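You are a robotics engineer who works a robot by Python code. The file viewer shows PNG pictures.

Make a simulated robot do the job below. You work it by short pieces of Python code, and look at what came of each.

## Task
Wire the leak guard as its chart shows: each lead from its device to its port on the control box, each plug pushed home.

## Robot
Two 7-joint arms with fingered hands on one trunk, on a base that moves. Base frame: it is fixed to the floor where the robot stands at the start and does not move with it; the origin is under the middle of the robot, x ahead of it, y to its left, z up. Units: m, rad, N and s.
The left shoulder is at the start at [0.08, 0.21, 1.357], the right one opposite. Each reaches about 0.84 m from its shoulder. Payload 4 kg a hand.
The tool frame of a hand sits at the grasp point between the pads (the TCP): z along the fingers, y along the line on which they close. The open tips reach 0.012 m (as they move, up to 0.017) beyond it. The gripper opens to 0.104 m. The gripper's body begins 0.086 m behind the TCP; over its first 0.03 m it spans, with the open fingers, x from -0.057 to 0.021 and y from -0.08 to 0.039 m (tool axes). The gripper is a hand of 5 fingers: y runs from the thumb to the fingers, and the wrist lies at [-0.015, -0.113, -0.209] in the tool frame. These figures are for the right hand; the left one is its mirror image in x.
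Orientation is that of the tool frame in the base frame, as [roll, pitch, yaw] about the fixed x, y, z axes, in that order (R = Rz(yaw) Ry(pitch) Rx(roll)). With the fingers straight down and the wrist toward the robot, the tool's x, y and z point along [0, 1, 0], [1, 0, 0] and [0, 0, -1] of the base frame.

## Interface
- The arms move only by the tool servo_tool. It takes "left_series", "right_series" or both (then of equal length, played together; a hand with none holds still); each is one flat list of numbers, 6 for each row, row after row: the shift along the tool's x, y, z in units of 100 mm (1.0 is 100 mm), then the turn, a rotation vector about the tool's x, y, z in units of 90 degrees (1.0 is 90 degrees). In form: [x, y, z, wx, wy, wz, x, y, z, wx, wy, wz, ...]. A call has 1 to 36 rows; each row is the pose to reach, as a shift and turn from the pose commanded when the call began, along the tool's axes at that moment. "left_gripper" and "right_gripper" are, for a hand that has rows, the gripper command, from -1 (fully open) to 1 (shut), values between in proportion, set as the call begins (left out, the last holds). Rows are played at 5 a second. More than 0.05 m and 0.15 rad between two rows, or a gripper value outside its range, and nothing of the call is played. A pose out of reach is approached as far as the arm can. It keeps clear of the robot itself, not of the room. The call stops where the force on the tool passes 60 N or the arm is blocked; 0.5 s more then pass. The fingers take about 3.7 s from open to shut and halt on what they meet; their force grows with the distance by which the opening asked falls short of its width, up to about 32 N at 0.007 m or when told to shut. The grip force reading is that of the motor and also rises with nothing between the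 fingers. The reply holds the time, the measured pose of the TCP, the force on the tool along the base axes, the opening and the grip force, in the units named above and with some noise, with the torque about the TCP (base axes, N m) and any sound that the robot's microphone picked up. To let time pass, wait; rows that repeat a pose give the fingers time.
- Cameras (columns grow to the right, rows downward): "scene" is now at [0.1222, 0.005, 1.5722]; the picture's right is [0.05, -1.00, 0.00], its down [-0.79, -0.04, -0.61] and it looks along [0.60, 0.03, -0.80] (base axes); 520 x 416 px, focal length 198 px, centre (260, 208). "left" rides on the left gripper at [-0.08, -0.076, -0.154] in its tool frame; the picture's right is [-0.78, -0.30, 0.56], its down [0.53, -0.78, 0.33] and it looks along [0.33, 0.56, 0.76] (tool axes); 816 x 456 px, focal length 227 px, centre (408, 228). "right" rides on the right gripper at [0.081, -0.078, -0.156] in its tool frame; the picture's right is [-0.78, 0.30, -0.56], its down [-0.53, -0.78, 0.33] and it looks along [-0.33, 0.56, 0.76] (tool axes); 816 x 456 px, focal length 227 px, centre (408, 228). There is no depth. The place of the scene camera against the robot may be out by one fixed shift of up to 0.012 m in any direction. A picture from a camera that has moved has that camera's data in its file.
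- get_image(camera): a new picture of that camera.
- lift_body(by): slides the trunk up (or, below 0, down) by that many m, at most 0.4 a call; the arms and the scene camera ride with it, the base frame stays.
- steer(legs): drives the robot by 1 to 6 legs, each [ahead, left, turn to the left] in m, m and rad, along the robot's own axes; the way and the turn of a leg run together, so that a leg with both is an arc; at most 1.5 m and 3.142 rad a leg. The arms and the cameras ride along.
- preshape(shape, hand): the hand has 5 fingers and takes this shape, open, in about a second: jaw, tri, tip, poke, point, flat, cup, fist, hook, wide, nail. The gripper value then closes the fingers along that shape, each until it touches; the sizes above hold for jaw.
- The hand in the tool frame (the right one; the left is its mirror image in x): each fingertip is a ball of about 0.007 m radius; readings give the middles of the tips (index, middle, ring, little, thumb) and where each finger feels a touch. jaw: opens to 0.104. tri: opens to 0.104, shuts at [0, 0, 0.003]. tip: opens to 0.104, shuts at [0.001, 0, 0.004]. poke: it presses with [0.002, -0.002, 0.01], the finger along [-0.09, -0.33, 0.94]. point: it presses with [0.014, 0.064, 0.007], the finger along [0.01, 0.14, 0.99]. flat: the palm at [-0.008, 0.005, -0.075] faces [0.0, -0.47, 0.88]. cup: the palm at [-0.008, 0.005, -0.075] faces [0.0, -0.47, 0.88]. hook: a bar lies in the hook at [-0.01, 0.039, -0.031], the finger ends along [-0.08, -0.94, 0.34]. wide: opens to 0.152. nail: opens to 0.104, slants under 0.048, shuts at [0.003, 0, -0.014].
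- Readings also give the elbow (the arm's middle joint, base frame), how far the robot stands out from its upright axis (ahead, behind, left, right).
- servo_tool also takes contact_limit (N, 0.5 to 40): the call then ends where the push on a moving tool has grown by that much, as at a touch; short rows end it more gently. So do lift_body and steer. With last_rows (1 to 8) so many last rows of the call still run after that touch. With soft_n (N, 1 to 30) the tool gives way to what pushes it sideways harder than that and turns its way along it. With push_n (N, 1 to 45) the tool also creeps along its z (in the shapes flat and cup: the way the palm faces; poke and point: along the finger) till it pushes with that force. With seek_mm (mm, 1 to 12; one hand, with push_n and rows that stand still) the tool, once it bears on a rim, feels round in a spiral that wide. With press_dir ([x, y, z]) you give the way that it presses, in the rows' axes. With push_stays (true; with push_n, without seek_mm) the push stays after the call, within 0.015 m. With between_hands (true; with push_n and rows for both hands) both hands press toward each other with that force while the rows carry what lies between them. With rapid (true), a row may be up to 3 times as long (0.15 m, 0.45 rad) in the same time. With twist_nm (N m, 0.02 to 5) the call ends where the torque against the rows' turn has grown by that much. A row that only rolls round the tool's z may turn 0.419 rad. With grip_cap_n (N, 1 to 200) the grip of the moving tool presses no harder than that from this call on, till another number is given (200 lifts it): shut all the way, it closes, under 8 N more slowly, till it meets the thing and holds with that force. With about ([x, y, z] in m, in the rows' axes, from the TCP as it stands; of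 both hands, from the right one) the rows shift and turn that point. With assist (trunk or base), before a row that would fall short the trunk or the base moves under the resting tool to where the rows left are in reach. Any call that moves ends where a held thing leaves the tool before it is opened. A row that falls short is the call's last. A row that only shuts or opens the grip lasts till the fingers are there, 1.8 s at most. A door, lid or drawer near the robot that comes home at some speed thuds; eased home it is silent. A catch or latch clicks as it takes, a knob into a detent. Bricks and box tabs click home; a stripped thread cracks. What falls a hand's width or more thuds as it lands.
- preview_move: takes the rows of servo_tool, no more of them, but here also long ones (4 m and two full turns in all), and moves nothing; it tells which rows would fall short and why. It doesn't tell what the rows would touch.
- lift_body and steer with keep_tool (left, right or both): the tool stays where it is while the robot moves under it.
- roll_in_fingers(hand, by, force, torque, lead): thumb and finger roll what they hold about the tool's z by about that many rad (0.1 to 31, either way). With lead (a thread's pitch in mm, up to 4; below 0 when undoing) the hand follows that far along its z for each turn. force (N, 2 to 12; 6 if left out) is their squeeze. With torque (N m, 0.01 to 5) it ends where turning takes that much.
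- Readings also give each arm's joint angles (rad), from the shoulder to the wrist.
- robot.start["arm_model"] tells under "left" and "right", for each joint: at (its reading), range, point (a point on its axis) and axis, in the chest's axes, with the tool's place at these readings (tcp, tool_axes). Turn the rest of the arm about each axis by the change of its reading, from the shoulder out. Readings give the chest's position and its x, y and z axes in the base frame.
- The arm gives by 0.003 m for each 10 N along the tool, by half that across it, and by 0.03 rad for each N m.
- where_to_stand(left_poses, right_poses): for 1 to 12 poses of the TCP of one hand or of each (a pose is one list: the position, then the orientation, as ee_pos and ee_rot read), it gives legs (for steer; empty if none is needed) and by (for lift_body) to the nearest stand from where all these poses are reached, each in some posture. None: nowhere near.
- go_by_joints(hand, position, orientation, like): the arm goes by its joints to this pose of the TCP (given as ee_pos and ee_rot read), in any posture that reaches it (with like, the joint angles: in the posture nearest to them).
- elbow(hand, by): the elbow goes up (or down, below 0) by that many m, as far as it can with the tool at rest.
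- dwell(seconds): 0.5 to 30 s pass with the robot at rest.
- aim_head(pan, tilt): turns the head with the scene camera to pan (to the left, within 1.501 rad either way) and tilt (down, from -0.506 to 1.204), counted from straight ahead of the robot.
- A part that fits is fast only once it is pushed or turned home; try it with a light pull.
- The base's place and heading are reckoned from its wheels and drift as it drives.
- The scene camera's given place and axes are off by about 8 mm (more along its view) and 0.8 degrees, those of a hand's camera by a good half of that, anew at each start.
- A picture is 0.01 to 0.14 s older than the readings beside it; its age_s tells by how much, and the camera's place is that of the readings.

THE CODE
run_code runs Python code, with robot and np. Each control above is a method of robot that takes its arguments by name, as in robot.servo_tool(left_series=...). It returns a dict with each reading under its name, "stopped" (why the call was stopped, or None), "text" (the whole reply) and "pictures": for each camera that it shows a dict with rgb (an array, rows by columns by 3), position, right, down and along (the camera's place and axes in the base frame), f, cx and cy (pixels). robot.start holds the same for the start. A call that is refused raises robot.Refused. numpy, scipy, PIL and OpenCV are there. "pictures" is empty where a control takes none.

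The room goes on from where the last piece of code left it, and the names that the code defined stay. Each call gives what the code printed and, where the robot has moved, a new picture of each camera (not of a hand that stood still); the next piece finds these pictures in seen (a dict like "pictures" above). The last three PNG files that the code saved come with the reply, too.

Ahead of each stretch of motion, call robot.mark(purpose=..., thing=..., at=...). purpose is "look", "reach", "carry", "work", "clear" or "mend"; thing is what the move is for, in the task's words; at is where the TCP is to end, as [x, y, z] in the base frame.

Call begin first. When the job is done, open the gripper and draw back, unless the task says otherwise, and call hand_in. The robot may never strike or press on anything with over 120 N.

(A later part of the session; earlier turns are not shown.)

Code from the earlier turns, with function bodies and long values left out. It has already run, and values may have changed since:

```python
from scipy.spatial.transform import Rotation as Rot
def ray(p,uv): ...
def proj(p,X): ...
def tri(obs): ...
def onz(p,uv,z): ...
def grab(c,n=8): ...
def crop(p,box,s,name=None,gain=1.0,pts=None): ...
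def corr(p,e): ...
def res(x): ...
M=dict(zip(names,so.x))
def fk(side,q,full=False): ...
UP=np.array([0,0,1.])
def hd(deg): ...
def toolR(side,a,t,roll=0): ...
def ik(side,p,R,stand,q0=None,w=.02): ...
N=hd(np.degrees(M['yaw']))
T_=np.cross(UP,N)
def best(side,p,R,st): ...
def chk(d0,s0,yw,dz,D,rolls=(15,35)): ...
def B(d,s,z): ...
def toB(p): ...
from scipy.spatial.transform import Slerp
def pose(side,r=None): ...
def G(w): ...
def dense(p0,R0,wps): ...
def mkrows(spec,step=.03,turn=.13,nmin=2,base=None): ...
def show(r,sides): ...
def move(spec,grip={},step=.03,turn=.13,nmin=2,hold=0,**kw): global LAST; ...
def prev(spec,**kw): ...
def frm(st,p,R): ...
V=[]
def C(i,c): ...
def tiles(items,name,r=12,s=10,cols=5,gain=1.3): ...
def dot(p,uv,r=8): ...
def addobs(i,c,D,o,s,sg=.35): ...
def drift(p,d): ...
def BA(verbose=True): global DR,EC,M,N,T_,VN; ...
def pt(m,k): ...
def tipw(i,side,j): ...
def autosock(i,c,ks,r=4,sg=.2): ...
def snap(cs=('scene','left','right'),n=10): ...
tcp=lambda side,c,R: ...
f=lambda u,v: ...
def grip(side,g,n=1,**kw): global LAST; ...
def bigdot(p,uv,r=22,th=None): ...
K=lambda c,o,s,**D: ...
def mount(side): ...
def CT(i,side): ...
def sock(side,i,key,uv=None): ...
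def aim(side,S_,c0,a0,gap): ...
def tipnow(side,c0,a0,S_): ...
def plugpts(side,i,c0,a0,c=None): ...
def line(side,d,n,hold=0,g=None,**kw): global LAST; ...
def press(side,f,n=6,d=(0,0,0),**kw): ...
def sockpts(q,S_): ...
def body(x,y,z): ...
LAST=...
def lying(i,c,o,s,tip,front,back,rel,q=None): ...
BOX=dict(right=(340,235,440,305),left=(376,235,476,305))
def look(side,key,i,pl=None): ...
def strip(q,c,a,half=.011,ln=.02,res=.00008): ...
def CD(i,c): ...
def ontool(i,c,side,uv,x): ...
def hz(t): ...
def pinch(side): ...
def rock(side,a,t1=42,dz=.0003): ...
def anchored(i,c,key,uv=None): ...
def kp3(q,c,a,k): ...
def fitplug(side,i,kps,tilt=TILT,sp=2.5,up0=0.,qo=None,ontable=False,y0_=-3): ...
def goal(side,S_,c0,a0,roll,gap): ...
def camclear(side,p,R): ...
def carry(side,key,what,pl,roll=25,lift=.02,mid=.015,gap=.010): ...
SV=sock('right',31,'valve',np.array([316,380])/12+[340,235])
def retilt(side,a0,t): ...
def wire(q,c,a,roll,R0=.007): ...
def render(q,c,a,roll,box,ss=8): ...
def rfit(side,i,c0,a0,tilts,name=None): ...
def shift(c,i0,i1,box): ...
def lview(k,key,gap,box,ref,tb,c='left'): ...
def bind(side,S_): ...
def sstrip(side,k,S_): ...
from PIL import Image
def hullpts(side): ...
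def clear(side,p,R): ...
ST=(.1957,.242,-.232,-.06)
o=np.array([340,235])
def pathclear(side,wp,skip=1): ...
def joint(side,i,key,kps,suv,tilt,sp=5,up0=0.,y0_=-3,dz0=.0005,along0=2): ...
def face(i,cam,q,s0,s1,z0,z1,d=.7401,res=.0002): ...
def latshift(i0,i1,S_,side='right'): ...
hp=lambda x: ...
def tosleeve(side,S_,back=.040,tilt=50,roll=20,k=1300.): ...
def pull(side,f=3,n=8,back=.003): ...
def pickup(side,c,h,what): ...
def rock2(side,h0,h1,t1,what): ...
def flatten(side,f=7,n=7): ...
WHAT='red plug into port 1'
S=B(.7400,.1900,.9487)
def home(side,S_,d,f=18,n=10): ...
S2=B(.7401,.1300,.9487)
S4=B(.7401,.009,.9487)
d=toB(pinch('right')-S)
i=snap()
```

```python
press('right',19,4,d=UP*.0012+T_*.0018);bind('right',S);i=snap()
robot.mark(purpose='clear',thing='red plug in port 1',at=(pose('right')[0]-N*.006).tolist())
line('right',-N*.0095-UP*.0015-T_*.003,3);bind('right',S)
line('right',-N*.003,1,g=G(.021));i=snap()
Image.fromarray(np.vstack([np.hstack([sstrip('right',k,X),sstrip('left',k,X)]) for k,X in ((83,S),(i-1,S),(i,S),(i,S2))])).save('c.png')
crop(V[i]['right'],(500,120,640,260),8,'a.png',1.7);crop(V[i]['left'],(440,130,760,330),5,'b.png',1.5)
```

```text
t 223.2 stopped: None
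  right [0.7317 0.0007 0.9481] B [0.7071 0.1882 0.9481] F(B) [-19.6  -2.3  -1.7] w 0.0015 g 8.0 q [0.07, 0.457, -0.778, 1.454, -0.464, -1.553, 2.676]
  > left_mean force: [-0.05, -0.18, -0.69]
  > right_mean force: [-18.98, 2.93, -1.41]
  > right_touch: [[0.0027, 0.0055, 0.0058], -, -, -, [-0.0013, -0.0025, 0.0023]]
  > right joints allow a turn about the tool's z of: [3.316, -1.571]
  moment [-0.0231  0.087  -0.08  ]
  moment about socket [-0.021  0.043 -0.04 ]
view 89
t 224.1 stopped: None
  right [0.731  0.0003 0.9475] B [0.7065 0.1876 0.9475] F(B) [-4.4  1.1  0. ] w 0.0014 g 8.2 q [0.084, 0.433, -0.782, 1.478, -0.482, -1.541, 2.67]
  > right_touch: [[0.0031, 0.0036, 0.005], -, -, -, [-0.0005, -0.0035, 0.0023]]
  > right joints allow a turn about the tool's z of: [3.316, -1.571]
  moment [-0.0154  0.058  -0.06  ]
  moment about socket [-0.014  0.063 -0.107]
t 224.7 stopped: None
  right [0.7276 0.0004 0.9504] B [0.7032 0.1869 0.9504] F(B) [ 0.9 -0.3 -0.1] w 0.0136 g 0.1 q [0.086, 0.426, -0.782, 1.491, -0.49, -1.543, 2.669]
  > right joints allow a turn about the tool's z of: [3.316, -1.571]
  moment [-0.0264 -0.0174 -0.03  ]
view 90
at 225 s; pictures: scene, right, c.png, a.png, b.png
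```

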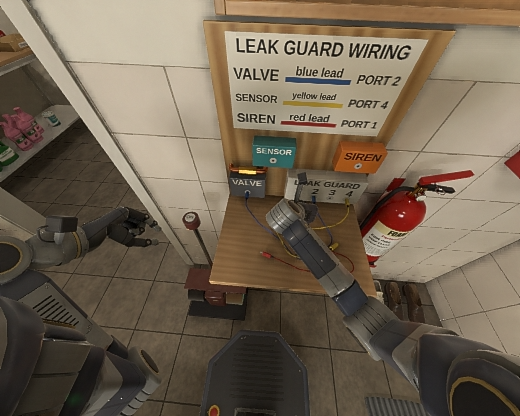

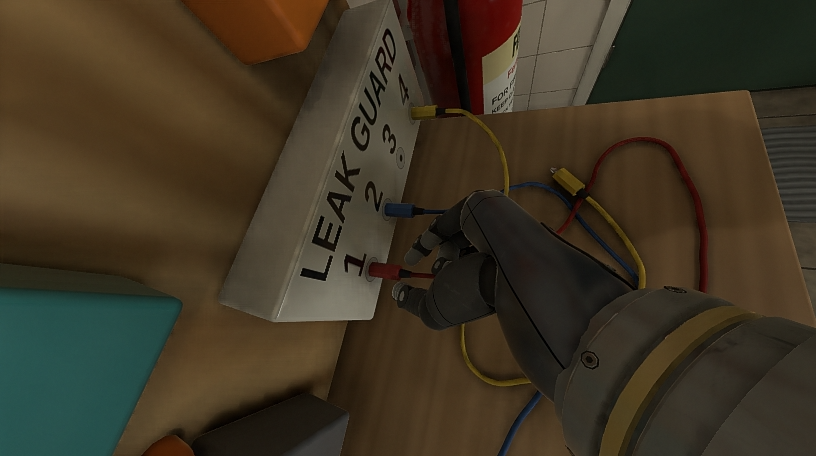

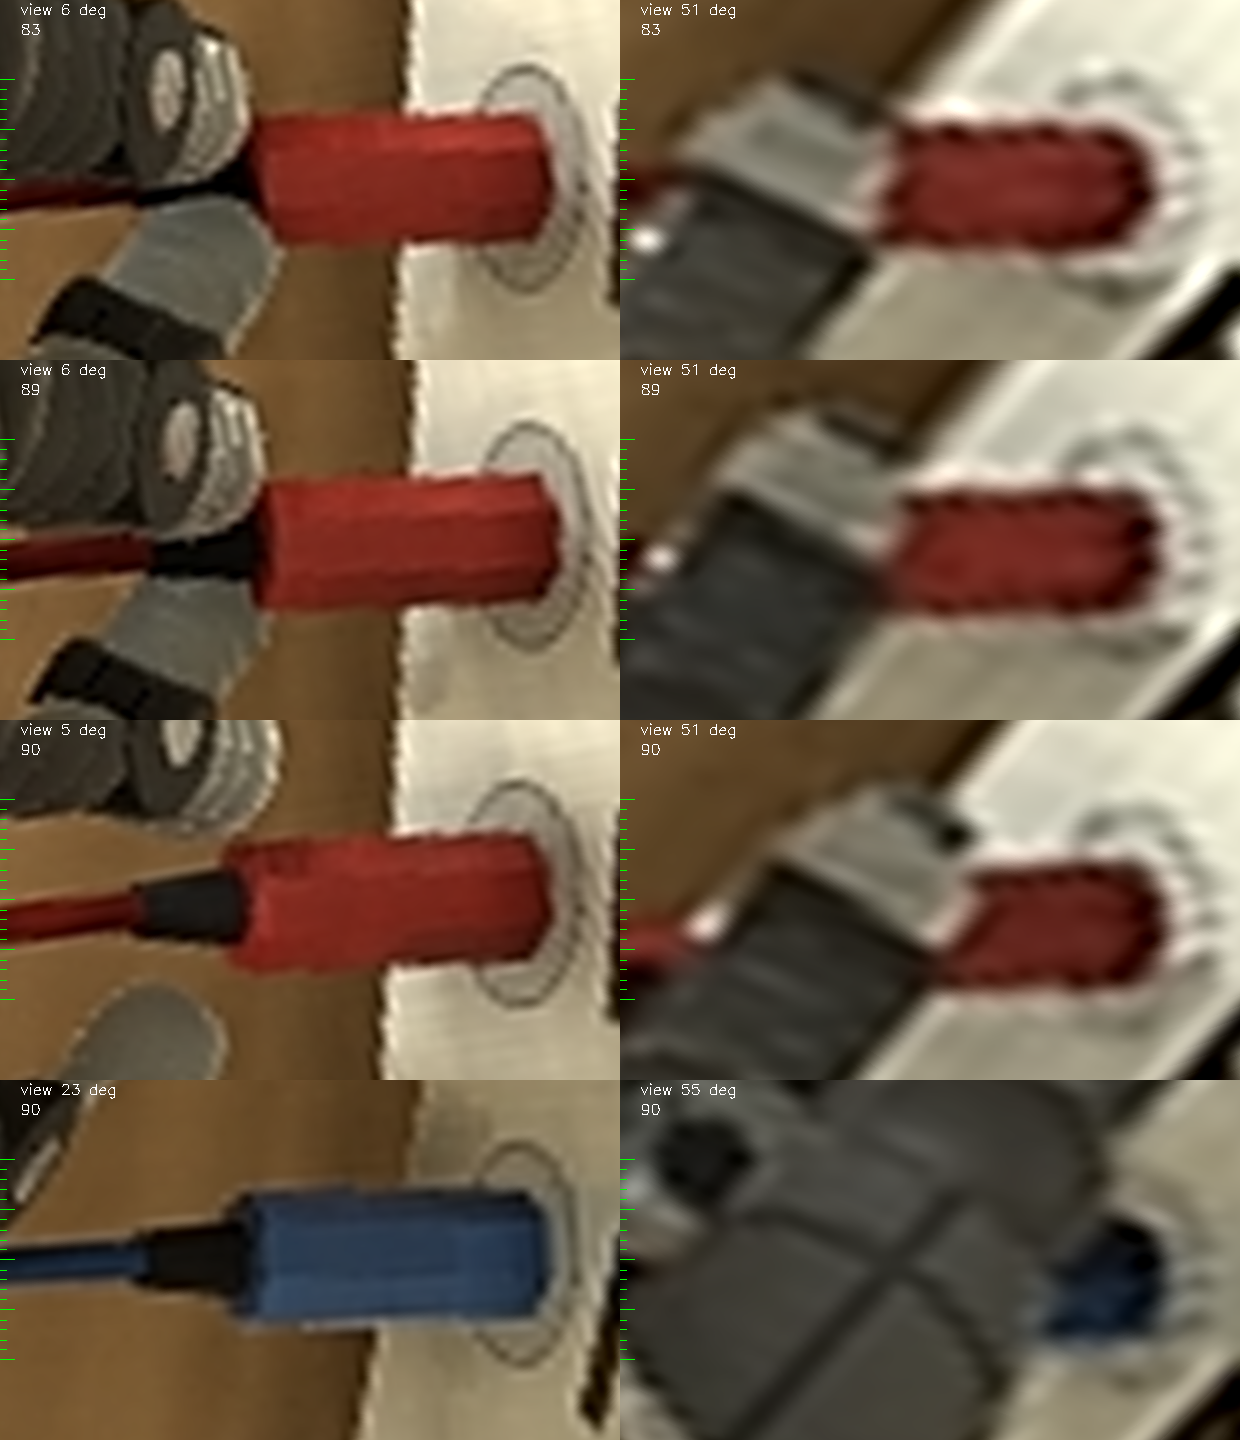

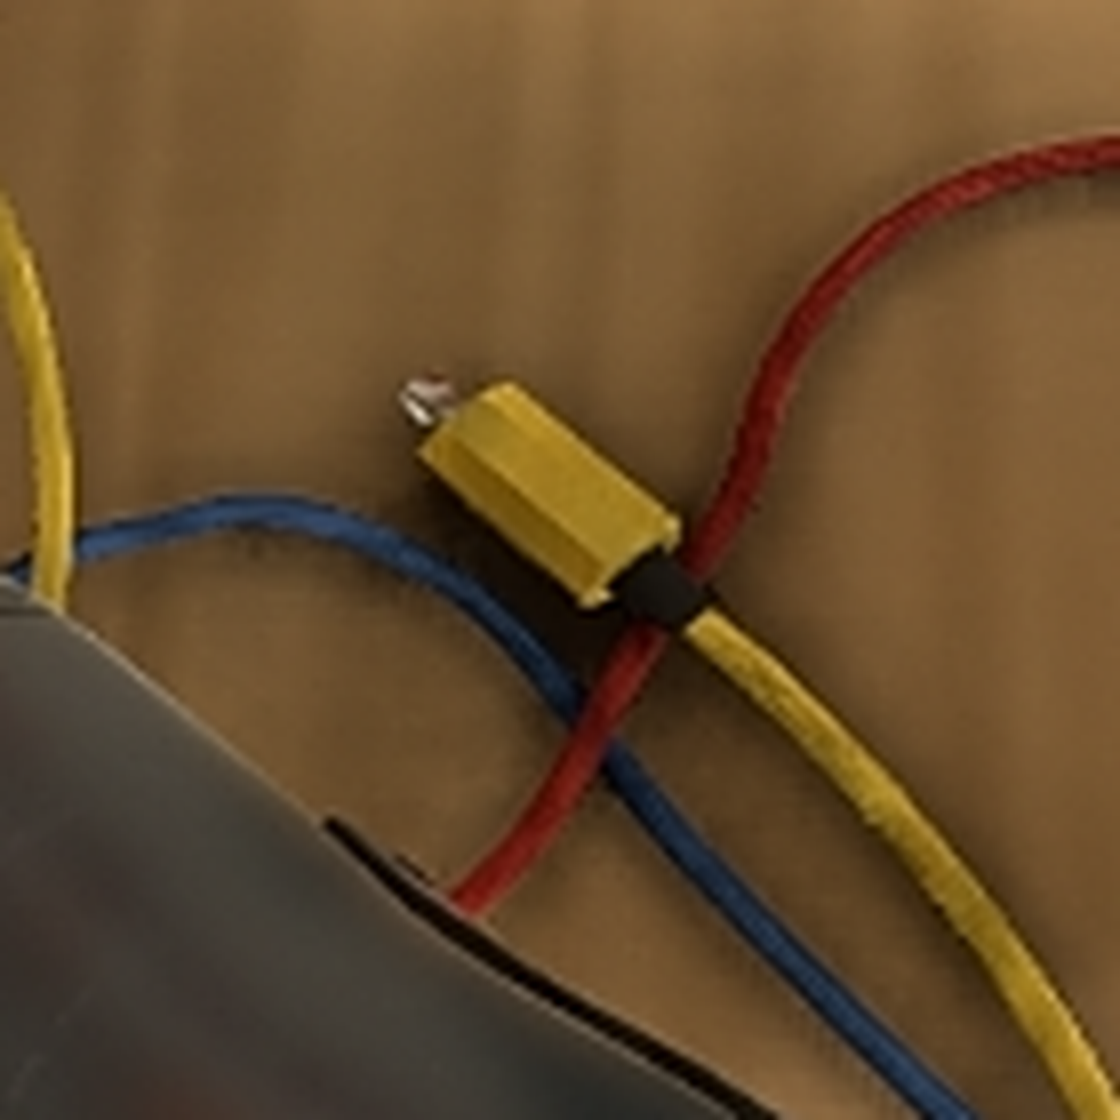

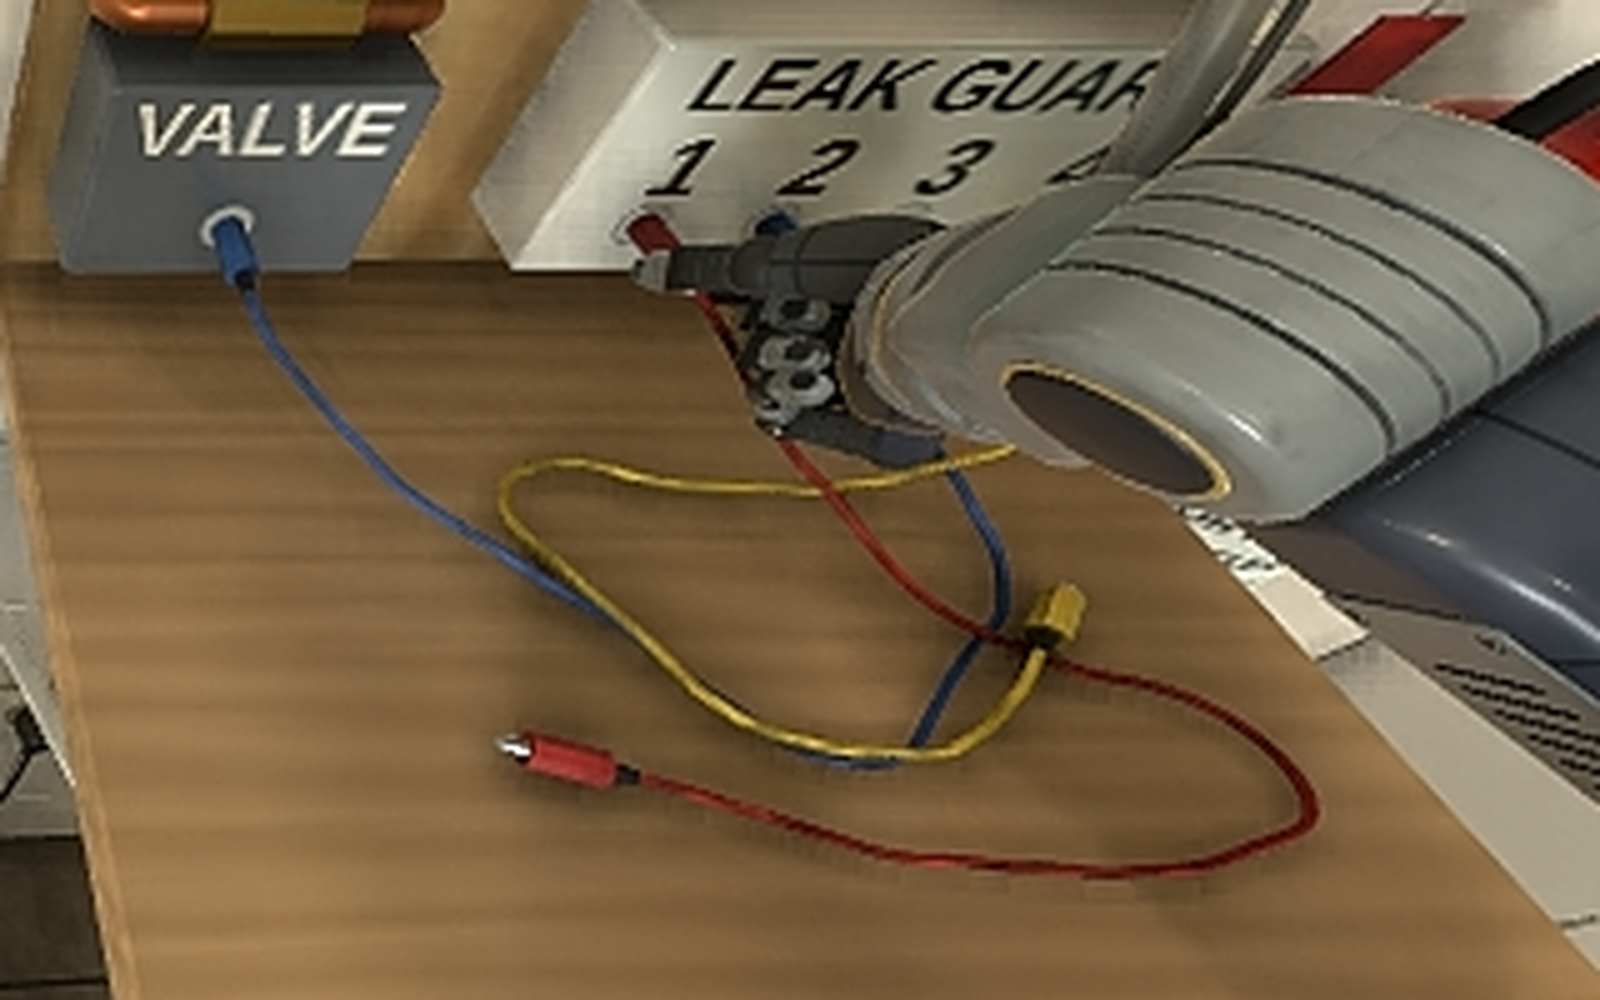

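```python
cy,hy=lying(90,'right',np.array([500,120]),8,(408,385),(470,428),(632,565),(703,618),CT(90,'right'))
cr,hr=lying(90,'left',np.array([440,130]),5,(500,742),(528,750),(607,770),(637,778))
print(toB(pt(M,'sensor')),toB(pt(M,'siren')))
def tryp(side,name,c,hh,t,roll,q0):
    Rg=toolR(side,hd(hh),t,roll*(1 if side=='right' else -1));out=[]
    for dz in (-.06,0,.05,.10):
        best=None
        for qq in q0:
            q,e,m,el=ik(side,tcp(side,c,Rg),Rg,ST[:3]+(dz,),qq)
            if best is None or (round(e,2),-m)<(round(best[1],2),-best[2]):best=(q,e,m,el)
        out.append('e%.3f m%.2f'%best[1:3]+(str(np.round(best[0],1)) if dz in(-.06,.05) else ''))
    print(side,name,t,roll,' | '.join(out))
QR=[[0,.5,-.6,1.5,-.3,-1.5,2.3],[-.3,.9,-.3,1.5,-.5,-1.2,2.3],[.4,.2,-1.2,1.6,-.8,-1.3,2.]]
QL=[[1.557,0.178,-0.641,2.262,1.058,-1.885,0.175],[0,.5,.6,1.5,.3,-1.5,-2.3],[0,.5,-.6,1.5,-.3,-1.5,2.3],[.3,.7,-.5,1.6,.8,-.8,0.]]
for side,Q in (('right',QR),('left',QL)):
    tryp(side,'yB',cy,hy,0,0,Q);tryp(side,'yB',cy,hy,48,0,Q)
    for t,roll in ((35,20),(50,20),(35,40),(50,40)): tryp(side,'sensor',pt(M,'sensor')-N*.03,-14.85,t,roll,Q)
tryp('right','yB rock',cy,-15,48,0,QR)
tryp('right','rB',cr,hr,0,0,QR);tryp('right','rB',cr,hr,48,0,[[0.42,-0.17,-0.44,1.7,0.63,-0.76,0.2]])
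for t,roll in ((35,20),(50,20),(35,40),(50,40)): tryp('right','siren',pt(M,'siren')-N*.03,-14.85,t,roll,QR)
```

```text
right centre [0.5739 0.0598 0.8883] heading -61.3 scale 0.972
left centre [0.5238 0.2859 0.8883] heading 56.0 scale 0.979
[0.7398 0.288  1.103 ] [0.7398 0.0274 1.1031]
right yB 0 0 e0.001 m0.00[-0.6  0.7  0.9  1.2 -1.1 -2.   2.1] | e0.001 m0.00 | e0.000 m0.10[-0.1  0.5 -0.   0.8 -0.4 -1.9  2.5] | e0.000 m0.28
right yB 48 0 e0.002 m0.00[-0.5  0.3  0.   1.2 -0.9 -2.   3. ] | e0.020 m0.00 | e0.207 m0.00[-1.1  0.6  1.4  0.9 -1.6 -1.4  3. ] | e0.397 m0.00
right sensor 35 20 e0.000 m0.00[-0.5  0.9 -0.2  1.3 -0.5 -2.   2.3] | e0.000 m0.12 | e0.000 m0.24[-0.5  0.7 -0.2  1.3 -0.4 -1.8  2.4] | e0.000 m0.36
right sensor 50 20 e0.000 m0.12[-0.5  0.8 -0.3  1.4 -0.6 -1.9  2.5] | e0.000 m0.24 | e0.000 m0.34[-0.5  0.6 -0.3  1.3 -0.6 -1.7  2.7] | e0.000 m0.24
right sensor 35 40 e0.000 m0.08[-0.4  0.8 -0.1  1.5 -0.2 -1.9  2.3] | e0.000 m0.23 | e0.000 m0.37[-0.4  0.6 -0.1  1.4 -0.2 -1.6  2.4] | e0.000 m0.51
right sensor 50 40 e0.000 m0.21[-0.5  0.7 -0.1  1.6 -0.4 -1.8  2.6] | e0.000 m0.36 | e0.000 m0.29[-0.4  0.5 -0.2  1.5 -0.4 -1.5  2.7] | e0.000 m0.22
left yB 0 0 e0.057 m0.00[-1.1  1.2 -0.1  0.  -0.5 -1.4  2. ] | e0.204 m0.00 | e0.358 m0.00[-1.1  1.1 -1.   0.   0.3 -1.2  2.1] | e0.542 m0.00
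left yB 48 0 e0.001 m0.34[-0.7  0.6 -0.8  1.  -0.6 -1.3  2.7] | e0.002 m0.24 | e0.002 m0.39[-1.4  0.7  1.1  0.4  1.   0.8 -0.2] | e0.105 m0.00
left sensor 35 20 e0.001 m0.00[-0.4  0.9 -0.4  1.3 -0.3 -2.   2.3] | e0.001 m0.12 | e0.001 m0.23[-0.4  0.8 -0.5  1.2 -0.3 -1.8  2.5] | e0.001 m0.35
left sensor 50 20 e0.001 m0.11[-0.4  0.8 -0.4  1.4 -0.5 -1.9  2.5] | e0.001 m0.22 | e0.001 m0.28[-0.4  0.6 -0.5  1.3 -0.5 -1.7  2.7] | e0.001 m0.18
left sensor 35 40 e0.001 m0.09[-0.3  0.9 -0.2  1.5 -0.1 -1.9  2.4] | e0.001 m0.24 | e0.001 m0.37[-0.3  0.6 -0.3  1.4 -0.1 -1.6  2.5] | e0.001 m0.49
left sensor 50 40 e0.001 m0.21[-0.4  0.7 -0.3  1.6 -0.3 -1.8  2.6] | e0.001 m0.32 | e0.001 m0.25[-0.3  0.5 -0.4  1.5 -0.3 -1.5  2.7] | e0.001 m0.19
right yB rock 48 0 e0.000 m0.63[ 0.5 -0.3 -0.7  1.8 -1.2 -1.1  2.4] | e0.001 m0.43 | e0.001 m0.25[ 0.5 -0.2 -0.7  1.3 -1.3 -0.9  2.8] | e0.001 m0.04
right rB 0 0 e0.000 m0.38[-0.4  0.2 -0.5  1.7 -0.5 -1.6  1.2] | e0.000 m0.57 | e0.000 m0.70[-0.4  0.1 -0.5  1.4 -0.6 -1.3  1.4] | e0.000 m0.83
right rB 48 0 e0.000 m0.62[ 0.5 -0.5 -0.6  1.9  0.3 -0.5  0.3] | e0.000 m0.70 | e0.001 m0.79[ 0.2 -0.4 -0.4  1.4  0.7 -0.2  0.1] | e0.002 m0.79
right siren 35 20 e0.000 m0.10[ 0.1  0.7 -0.1  1.7 -0.3 -1.9  1.7] | e0.000 m0.26 | e0.000 m0.41[ 0.1  0.4 -0.1  1.6 -0.3 -1.6  1.8] | e0.000 m0.56
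right siren 50 20 e0.000 m0.33[ 0.   0.5 -0.1  1.9 -0.4 -1.7  1.9] | e0.000 m0.52 | e0.000 m0.68[ 0.   0.3 -0.1  1.7 -0.4 -1.3  2. ] | e0.000 m0.83
right siren 35 40 e0.000 m0.09[ 0.5  0.8 -0.4  1.7  0.3 -1.9  2. ] | e0.000 m0.26 | e0.000 m0.41[ 0.6  0.5 -0.6  1.6  0.3 -1.6  2. ] | e0.000 m0.56
right siren 50 40 e0.000 m0.28[ 0.5  0.6 -0.5  1.9  0.2 -1.7  2.2] | e0.000 m0.47 | e0.000 m0.63[ 0.7  0.4 -0.7  1.7  0.1 -1.4  2.2] | e0.000 m0.80
at 225 s; pictures: none, as the robot has not moved
```

```python
robot.mark(purpose='clear',thing='red plug in port 1 (trunk up for the high sockets)',at=(pose('right')[0]+UP*.135).tolist())
LAST=robot.lift_body(by=.135);show(LAST,['left','right']);print(LAST['chest position'],LAST['trunk travel left (down, up)'])
ST=ST[:3]+(LAST['chest position'][2]-1.3572,)
i=snap();crop(V[i]['left'],(400,60,760,380),4,'b.png',1.4)
uv=proj(CT(i,'right'),cy);x,y=int(uv[0])//10*10,int(uv[1])//10*10;print(x-50,y-40);crop(V[i]['right'],(x-50,y-40,x+50,y+60),11,'a.png',1.7,pts=[uv])
```

```text
t 227.0 stopped: None
  left [0.5933 0.4221 1.2137] B [0.4653 0.5601 1.2137] F(B) [-0.5  0.7  0. ] w 0.0212 g 0.1 q [1.555, 0.178, -0.642, 2.262, 1.054, -1.883, 0.175]
  right [ 0.7288 -0.0003  1.0828] B [0.7045 0.1865 1.0828] F(B) [-0.8  1.   0.5] w 0.0218 g 0.1 q [0.091, 0.426, -0.789, 1.489, -0.489, -1.541, 2.672]
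[0.1984, 0.2398, 1.4323] [-0.808, 0.032]
view 91
490 180
at 227 s; pictures: scene, right, left, b.png, a.png
```

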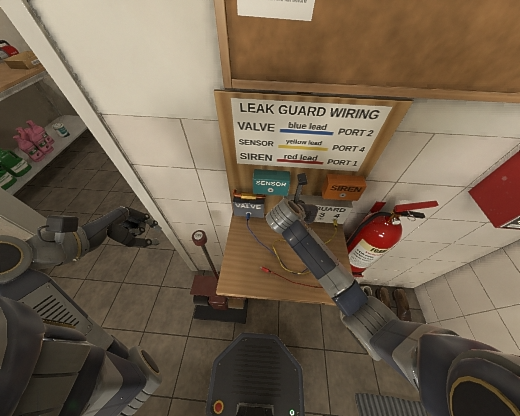

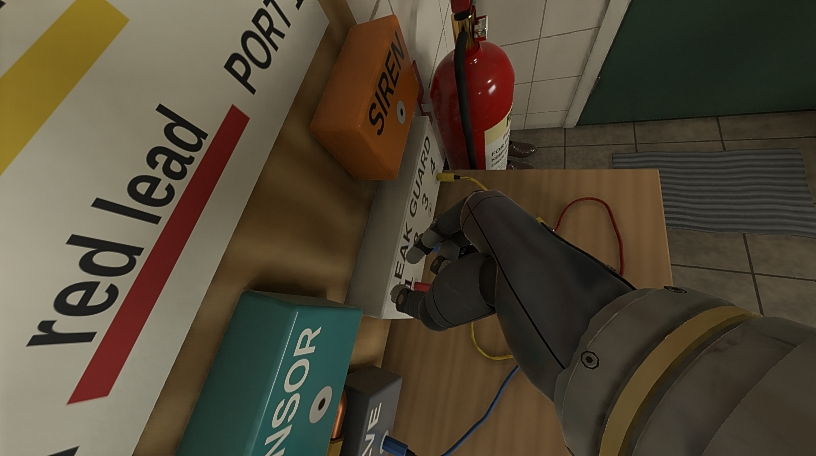

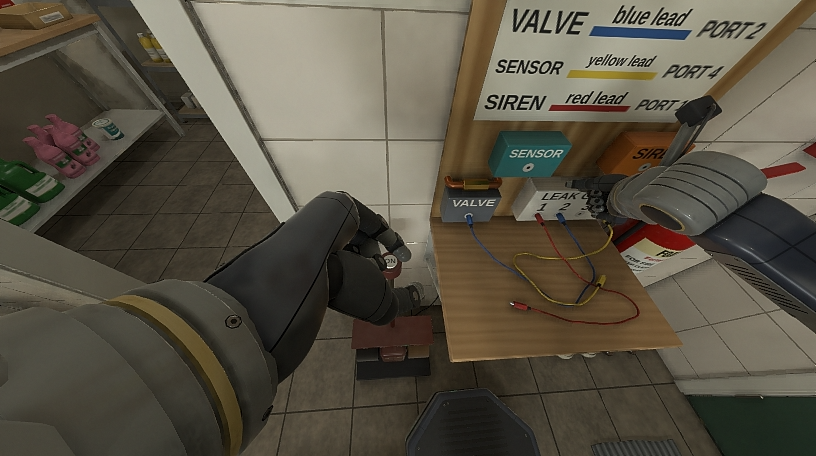

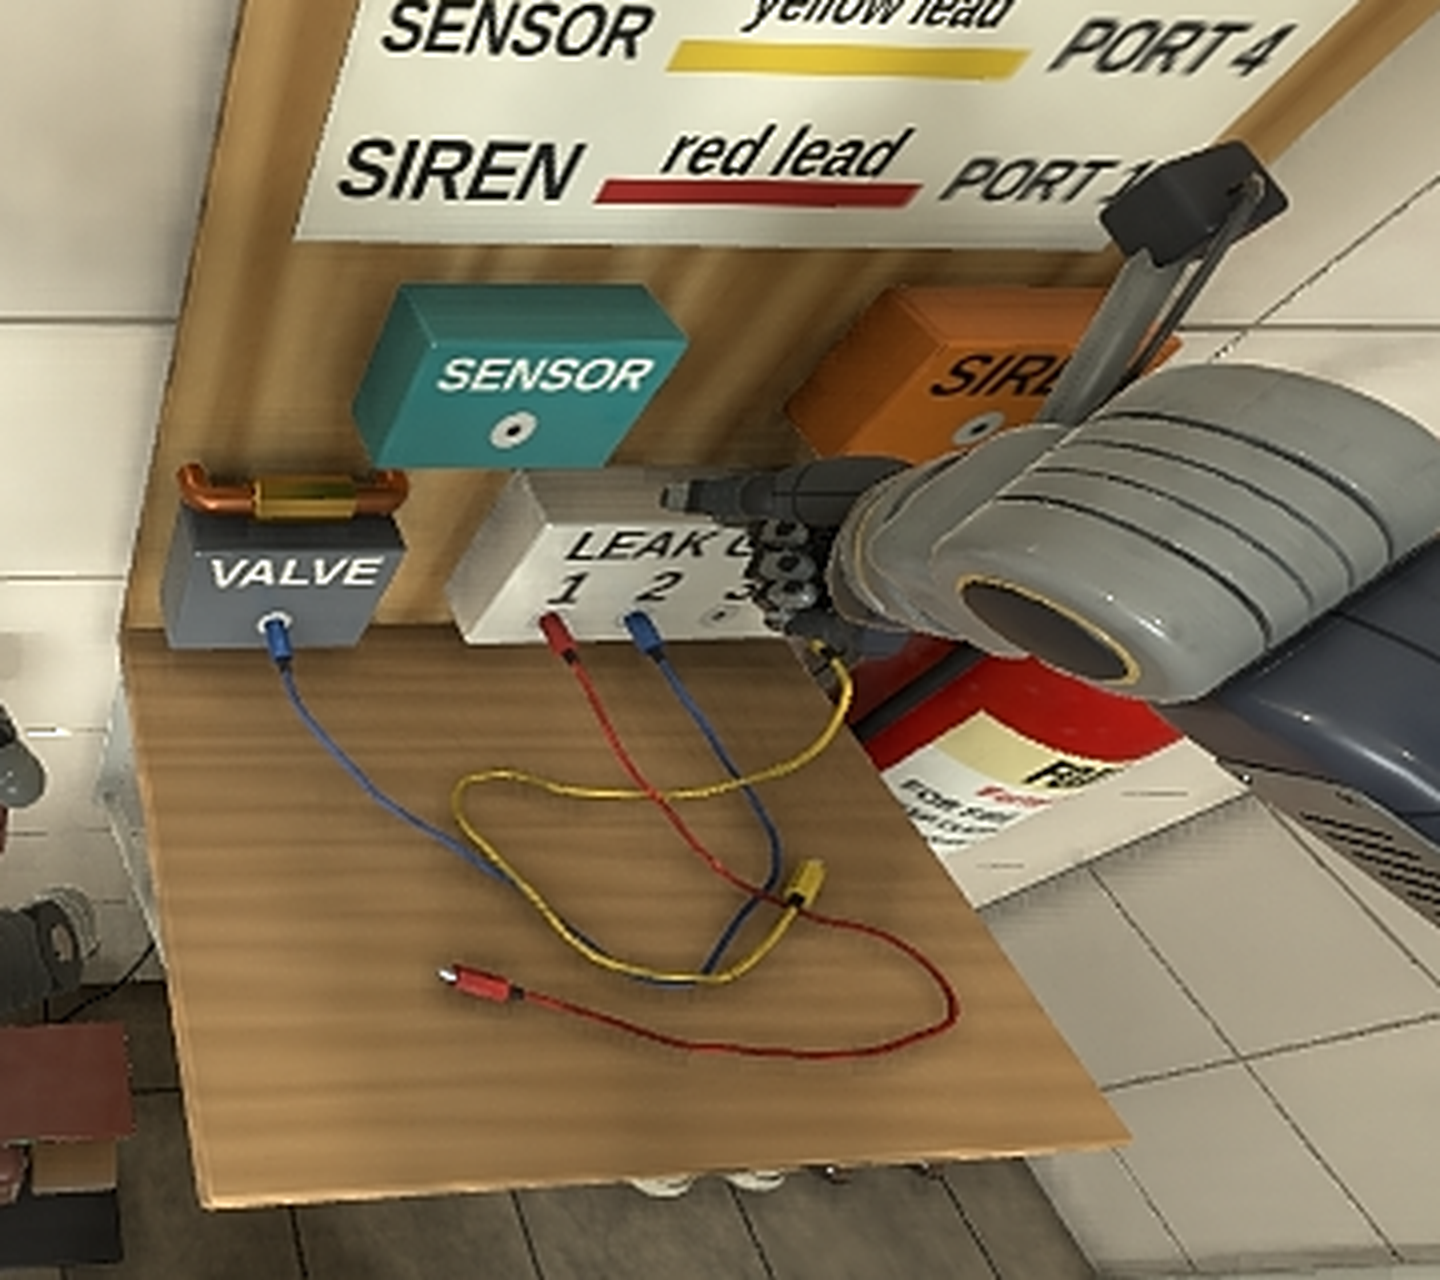

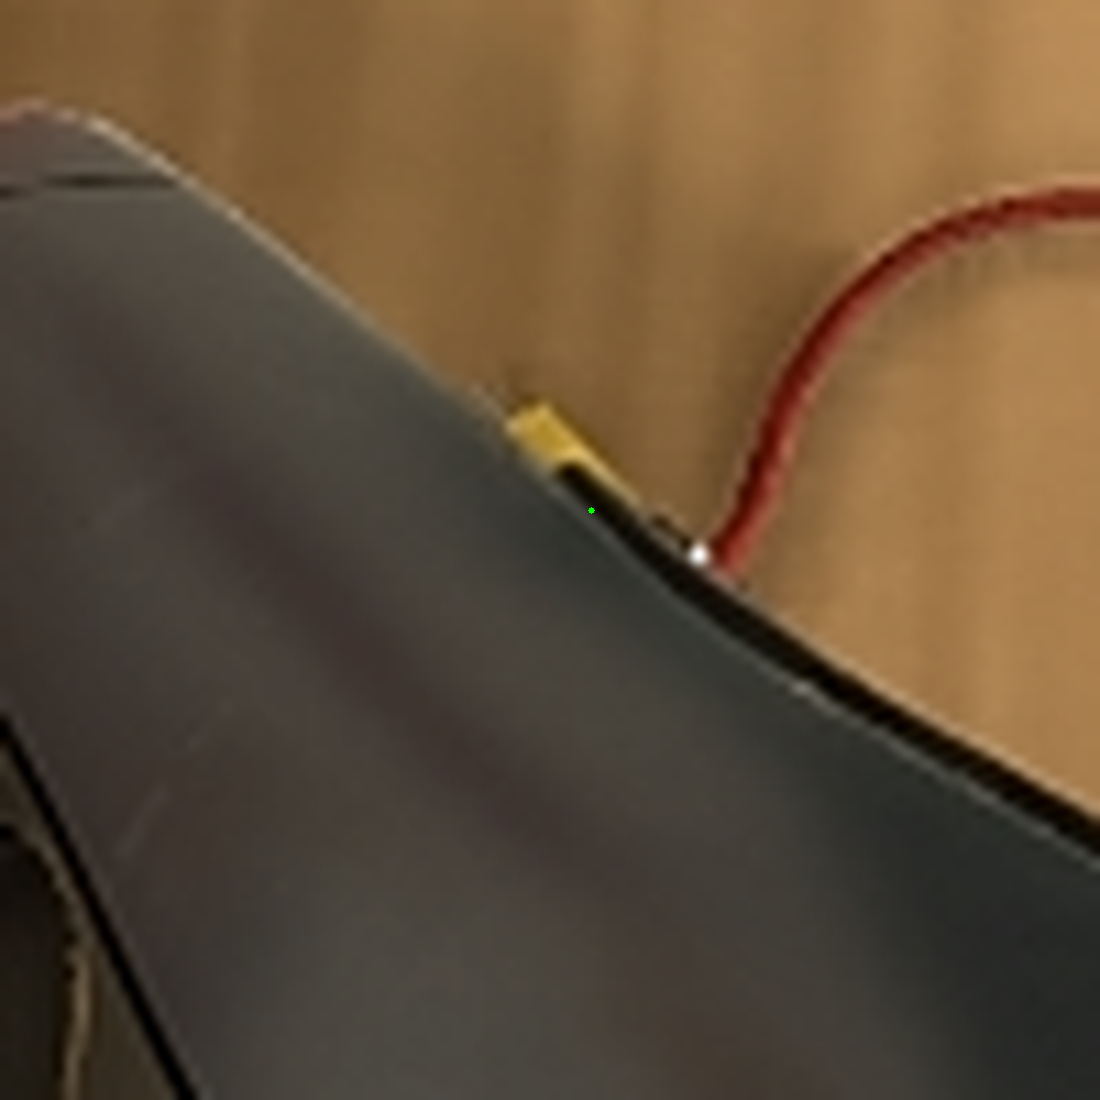

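```python
_hp=hullpts
def hullpts(side):
    w=np.array([-.015*(1 if side=='right' else -1),-.113,-.209]);D=np.array([[x,y,z] for x in(-1,0,1) for y in(-1,0,1) for z in(-1,0,1) if (x,y,z)!=(0,0,0)],float)
    return np.r_[_hp(side),w+.062*D/np.linalg.norm(D,axis=1)[:,None]]
p,R=pose('right');Rh=toolR('right',hd(-59),0);g=cy+hd(-150)*.003-hd(-60)*.003;g[2]=.908;ph=tcp('right',g,Rh)
Rm=Slerp([0,1],Rot.from_matrix([R,Rh]))
wp=[(B(.63,.12,1.02),Rm(.5).as_matrix()),(ph+UP*.035,Rm(.95).as_matrix()),(ph,Rh)]
cl=pathclear('right',wp);r=prev({'right':wp+[(ph-UP*.021,Rh)]})
if cl>3 and r['text'].startswith('every row'):
    robot.mark(purpose='reach',thing='yellow lead, its free plug',at=ph.tolist())
    move({'right':wp},grip={'right':G(.019)});i=snap()
    crop(V[i]['right'],BOX['right'],12,'a.png',1.7,pts=[proj(CT(i,'right'),cy)])
    crop(V[i]['left'],(560,250,640,320),13,'b.png',1.5)
```

```text
path clearance mm {'control': (42, 22), 'valve': (122, 19), 'sensor': (40, 19), 'siren': (25, 22), 'board': (70, 22)}
15 rows: every row is in reach
right fingertips at the last pose, as now bent (base frame): [[0.549, -0.097, 0.887], [0.563, -0.079, 0.938], [0.557, -0.063, 0.946], [0.552, -0.053, 0.953], [0.579, -0.079, 0.888]]
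t 230.2 stopped: None
  right [ 0.5649 -0.0869  0.912 ] B [0.5683 0.0608 0.912 ] F(B) [ 0.2 -0.1  1.7] w 0.016 g 0.0 q [-0.143, 0.508, -0.019, 0.869, -0.365, -1.901, 2.501]
  > right joints allow a turn about the tool's z of: [0.698, -5.411]
  err right [0.4 2.2 0.5] [ 0.18 -0.2  -0.07]
view 92
at 230 s; pictures: scene, right, a.png, b.png
```

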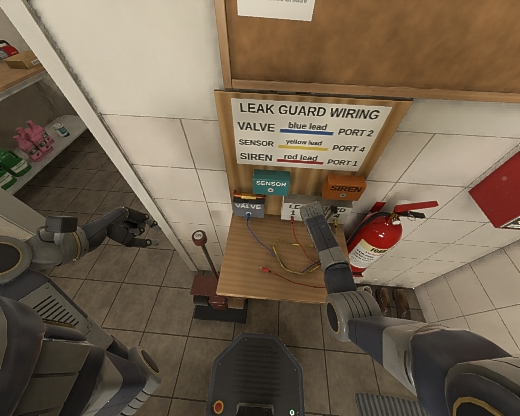

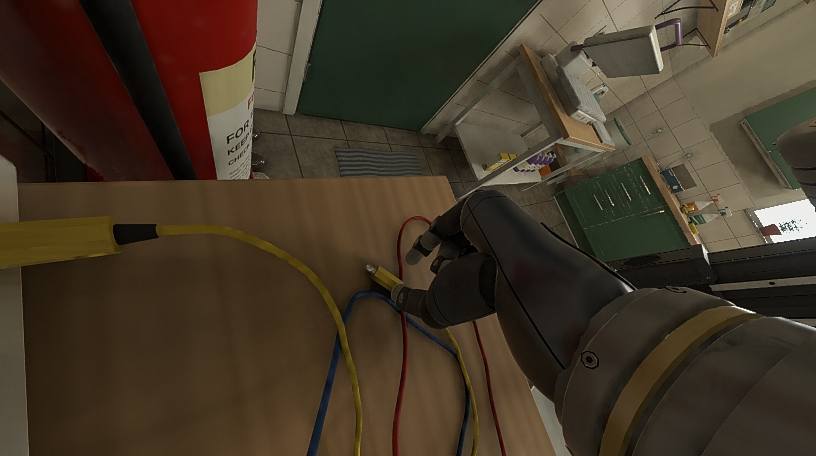

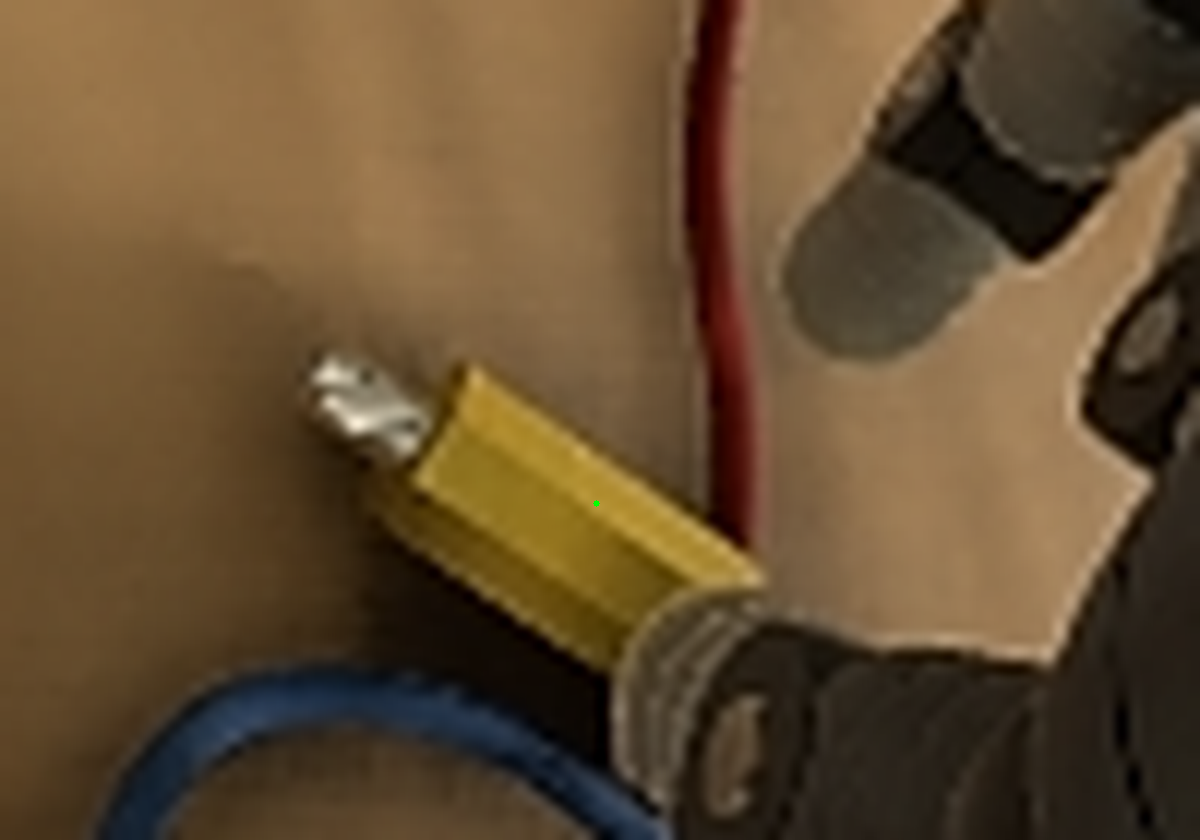

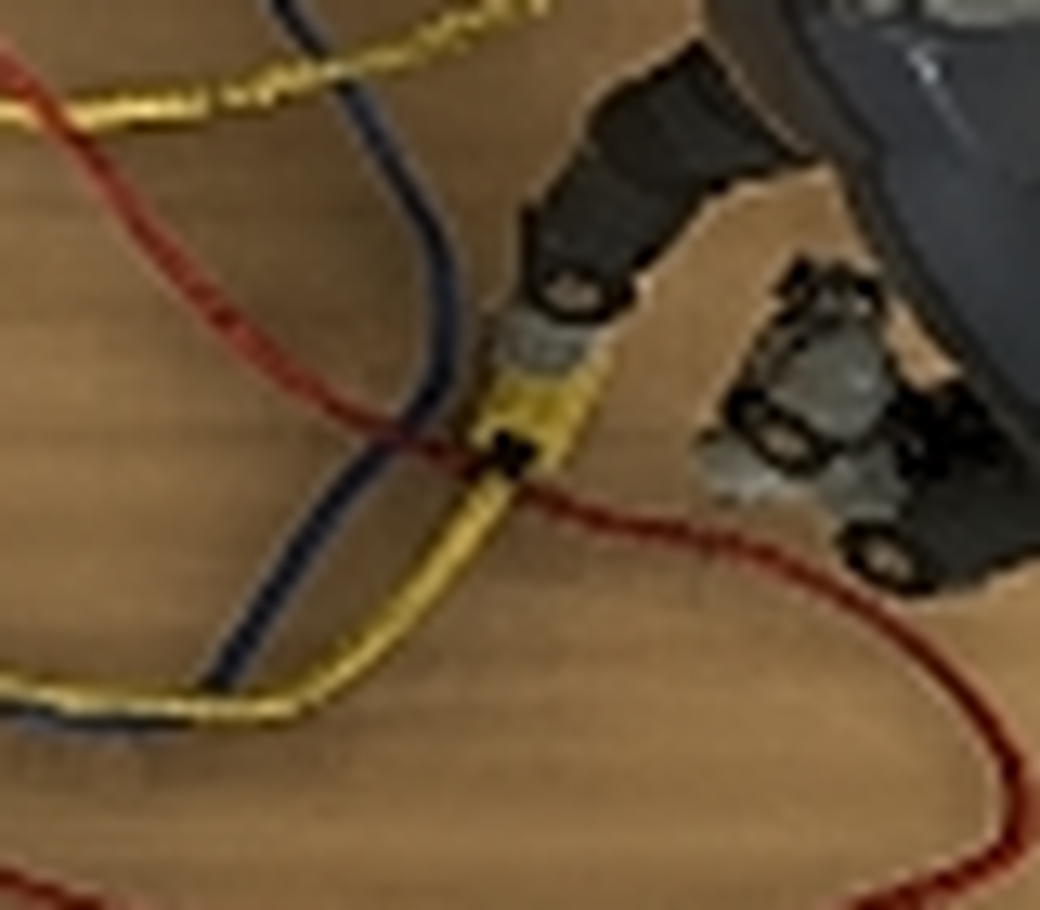

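```python
q=CT(92,'right');q0=CT(90,'right');o0=np.array([500,120])
for n,u1,u0 in (('tip',(315,368),(408,385)),('front',(418,445),(470,428))):
    X,e=tri([(q,np.array(u1)/12+o),(q0,np.array(u0)/8+o0)]);print(n,toB(X),e)
X1=onz(q,np.array([315,368])/12+o,.888);X2=onz(q,np.array([418,445])/12+o,.888);X3=onz(q,np.array([690,628])/12+o,.8895)
print(toB(X1),toB(X2),toB(X3),np.degrees(np.arctan2(*(X1-X3)[1::-1])))
h=np.degrees(np.arctan2(*(X1-X3)[1::-1]));a=hd(h);c=X2-a*.014;yv=np.cross(-UP,a);print('centre',toB(c),'pinch now',toB(pinch('right')))
for n,uv in (('blue',(200,735)),('blue',(330,690)),('blue',(450,715)),('blue',(550,770)),('blue',(640,830)),('red',(735,530)),('red',(730,400)),('red',(712,250)),('red',(712,100))):
    X=onz(q,np.array(uv)/12+o,.8835)-c;print(n,np.round([X@a*1000,X@yv*1000]))
for n,uv in (('blue',(150,530)),('blue',(270,512)),('blue',(400,555)),('blue',(490,620)),('blue',(560,700)),('red',(700,555)),('red',(745,470)),('red',(770,380))):
    X=onz(q0,np.array(uv)/8+o0,.8835)-cy;print(n,'(90)',np.round([X@a*1000,X@yv*1000]))
print(LAST['right_fingertips'])
```

```text
tip [0.5909 0.0431 0.8868] [array([ 1.1, -1. ]), array([-1.3,  0.7])]
front [0.5842 0.0505 0.8871] [array([ 1.7, -1.6]), array([-2. ,  1.1])]
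[0.5929 0.0438 0.888 ] [0.5867 0.0514 0.888 ] [0.5701 0.071  0.8895] -64.88726410619452
centre [0.5777 0.0621 0.888 ] pinch now [0.5695 0.062  0.9085]
blue [ 16. -25.]
blue [  9. -17.]
blue [  0. -14.]
blue [ -9. -13.]
blue [-18. -13.]
red [-14.  12.]
red [-9. 21.]
red [-2. 31.]
red [ 5. 43.]
blue (90) [ 27. -38.]
blue (90) [ 20. -24.]
blue (90) [  5. -16.]
blue (90) [ -9. -14.]
blue (90) [-23. -15.]
red (90) [-16.  10.]
red (90) [-9. 22.]
red (90) [-1. 33.]
[[-0.0002, 0.0154, 0.0038], [-0.0074, -0.0039, -0.0472], [-0.0251, -0.0062, -0.0553], [-0.0362, -0.0076, -0.0627], [0.0004, -0.0183, 0.0026]]
at 230 s; pictures: none, as the robot has not moved
```

```python
c=B(.5768,.0618,.888);h=-64
Rg=toolR('right',hd(h-1),0);g=c-hd(h)*.002;g[2]=.8925;pg=tcp('right',g,Rg)
robot.mark(purpose='reach',thing='yellow lead, its free plug',at=pg.tolist())
move({'right':[(pg+UP*.012,Rg),(pg,Rg)]},step=.007,turn=.1)
i=snap();crop(V[i]['right'],BOX['right'],12,'a.png',1.7,pts=[proj(CT(i,'right'),pinch('right'))])
if abs(LAST['right_force'][2])<5:
    grip('right',1,2,grip_cap_n=4);i=snap();crop(V[i]['right'],BOX['right'],12,'b.png',1.7,pts=[proj(CT(i,'right'),pinch('right'))])
```

```text
t 231.5 stopped: None
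  right [ 0.571  -0.0881  0.8973] B [0.5745 0.0612 0.8973] F(B) [ 0.7  0.2 -0.8] w 0.016 g 0.1 q [-0.143, 0.581, 0.023, 0.709, -0.34, -1.848, 2.604]
  > right joints allow a turn about the tool's z of: [0.524, -5.585]
  err right [ 0.  -1.1  1.3] [-0.01  0.16 -0.15]
view 93
t 232.8 stopped: None
  right [ 0.5697 -0.0879  0.8992] B [0.5732 0.0611 0.8992] F(B) [-0.6 -0.7  3.6] w 0.0034 g 3.7 q [-0.143, 0.579, 0.021, 0.714, -0.34, -1.852, 2.602]
  > left_mean force: [0.21, 0.15, 0.04]
  > right_mean force: [0.24, 0.06, 1.11]
  > right_touch: [[0.0007, 0.0054, 0.0062], -, -, -, [0.0002, -0.0064, 0.0068]]
  > right joints allow a turn about the tool's z of: [0.524, -5.585]
[[0.0017, 0.0085, 0.0039], [-0.0084, -0.004, -0.0523], [-0.0251, -0.0075, -0.0598], [-0.036, -0.0066, -0.0675], [0.0004, -0.0111, 0.0027]]
view 94
at 233 s; pictures: scene, right, a.png, b.png
```

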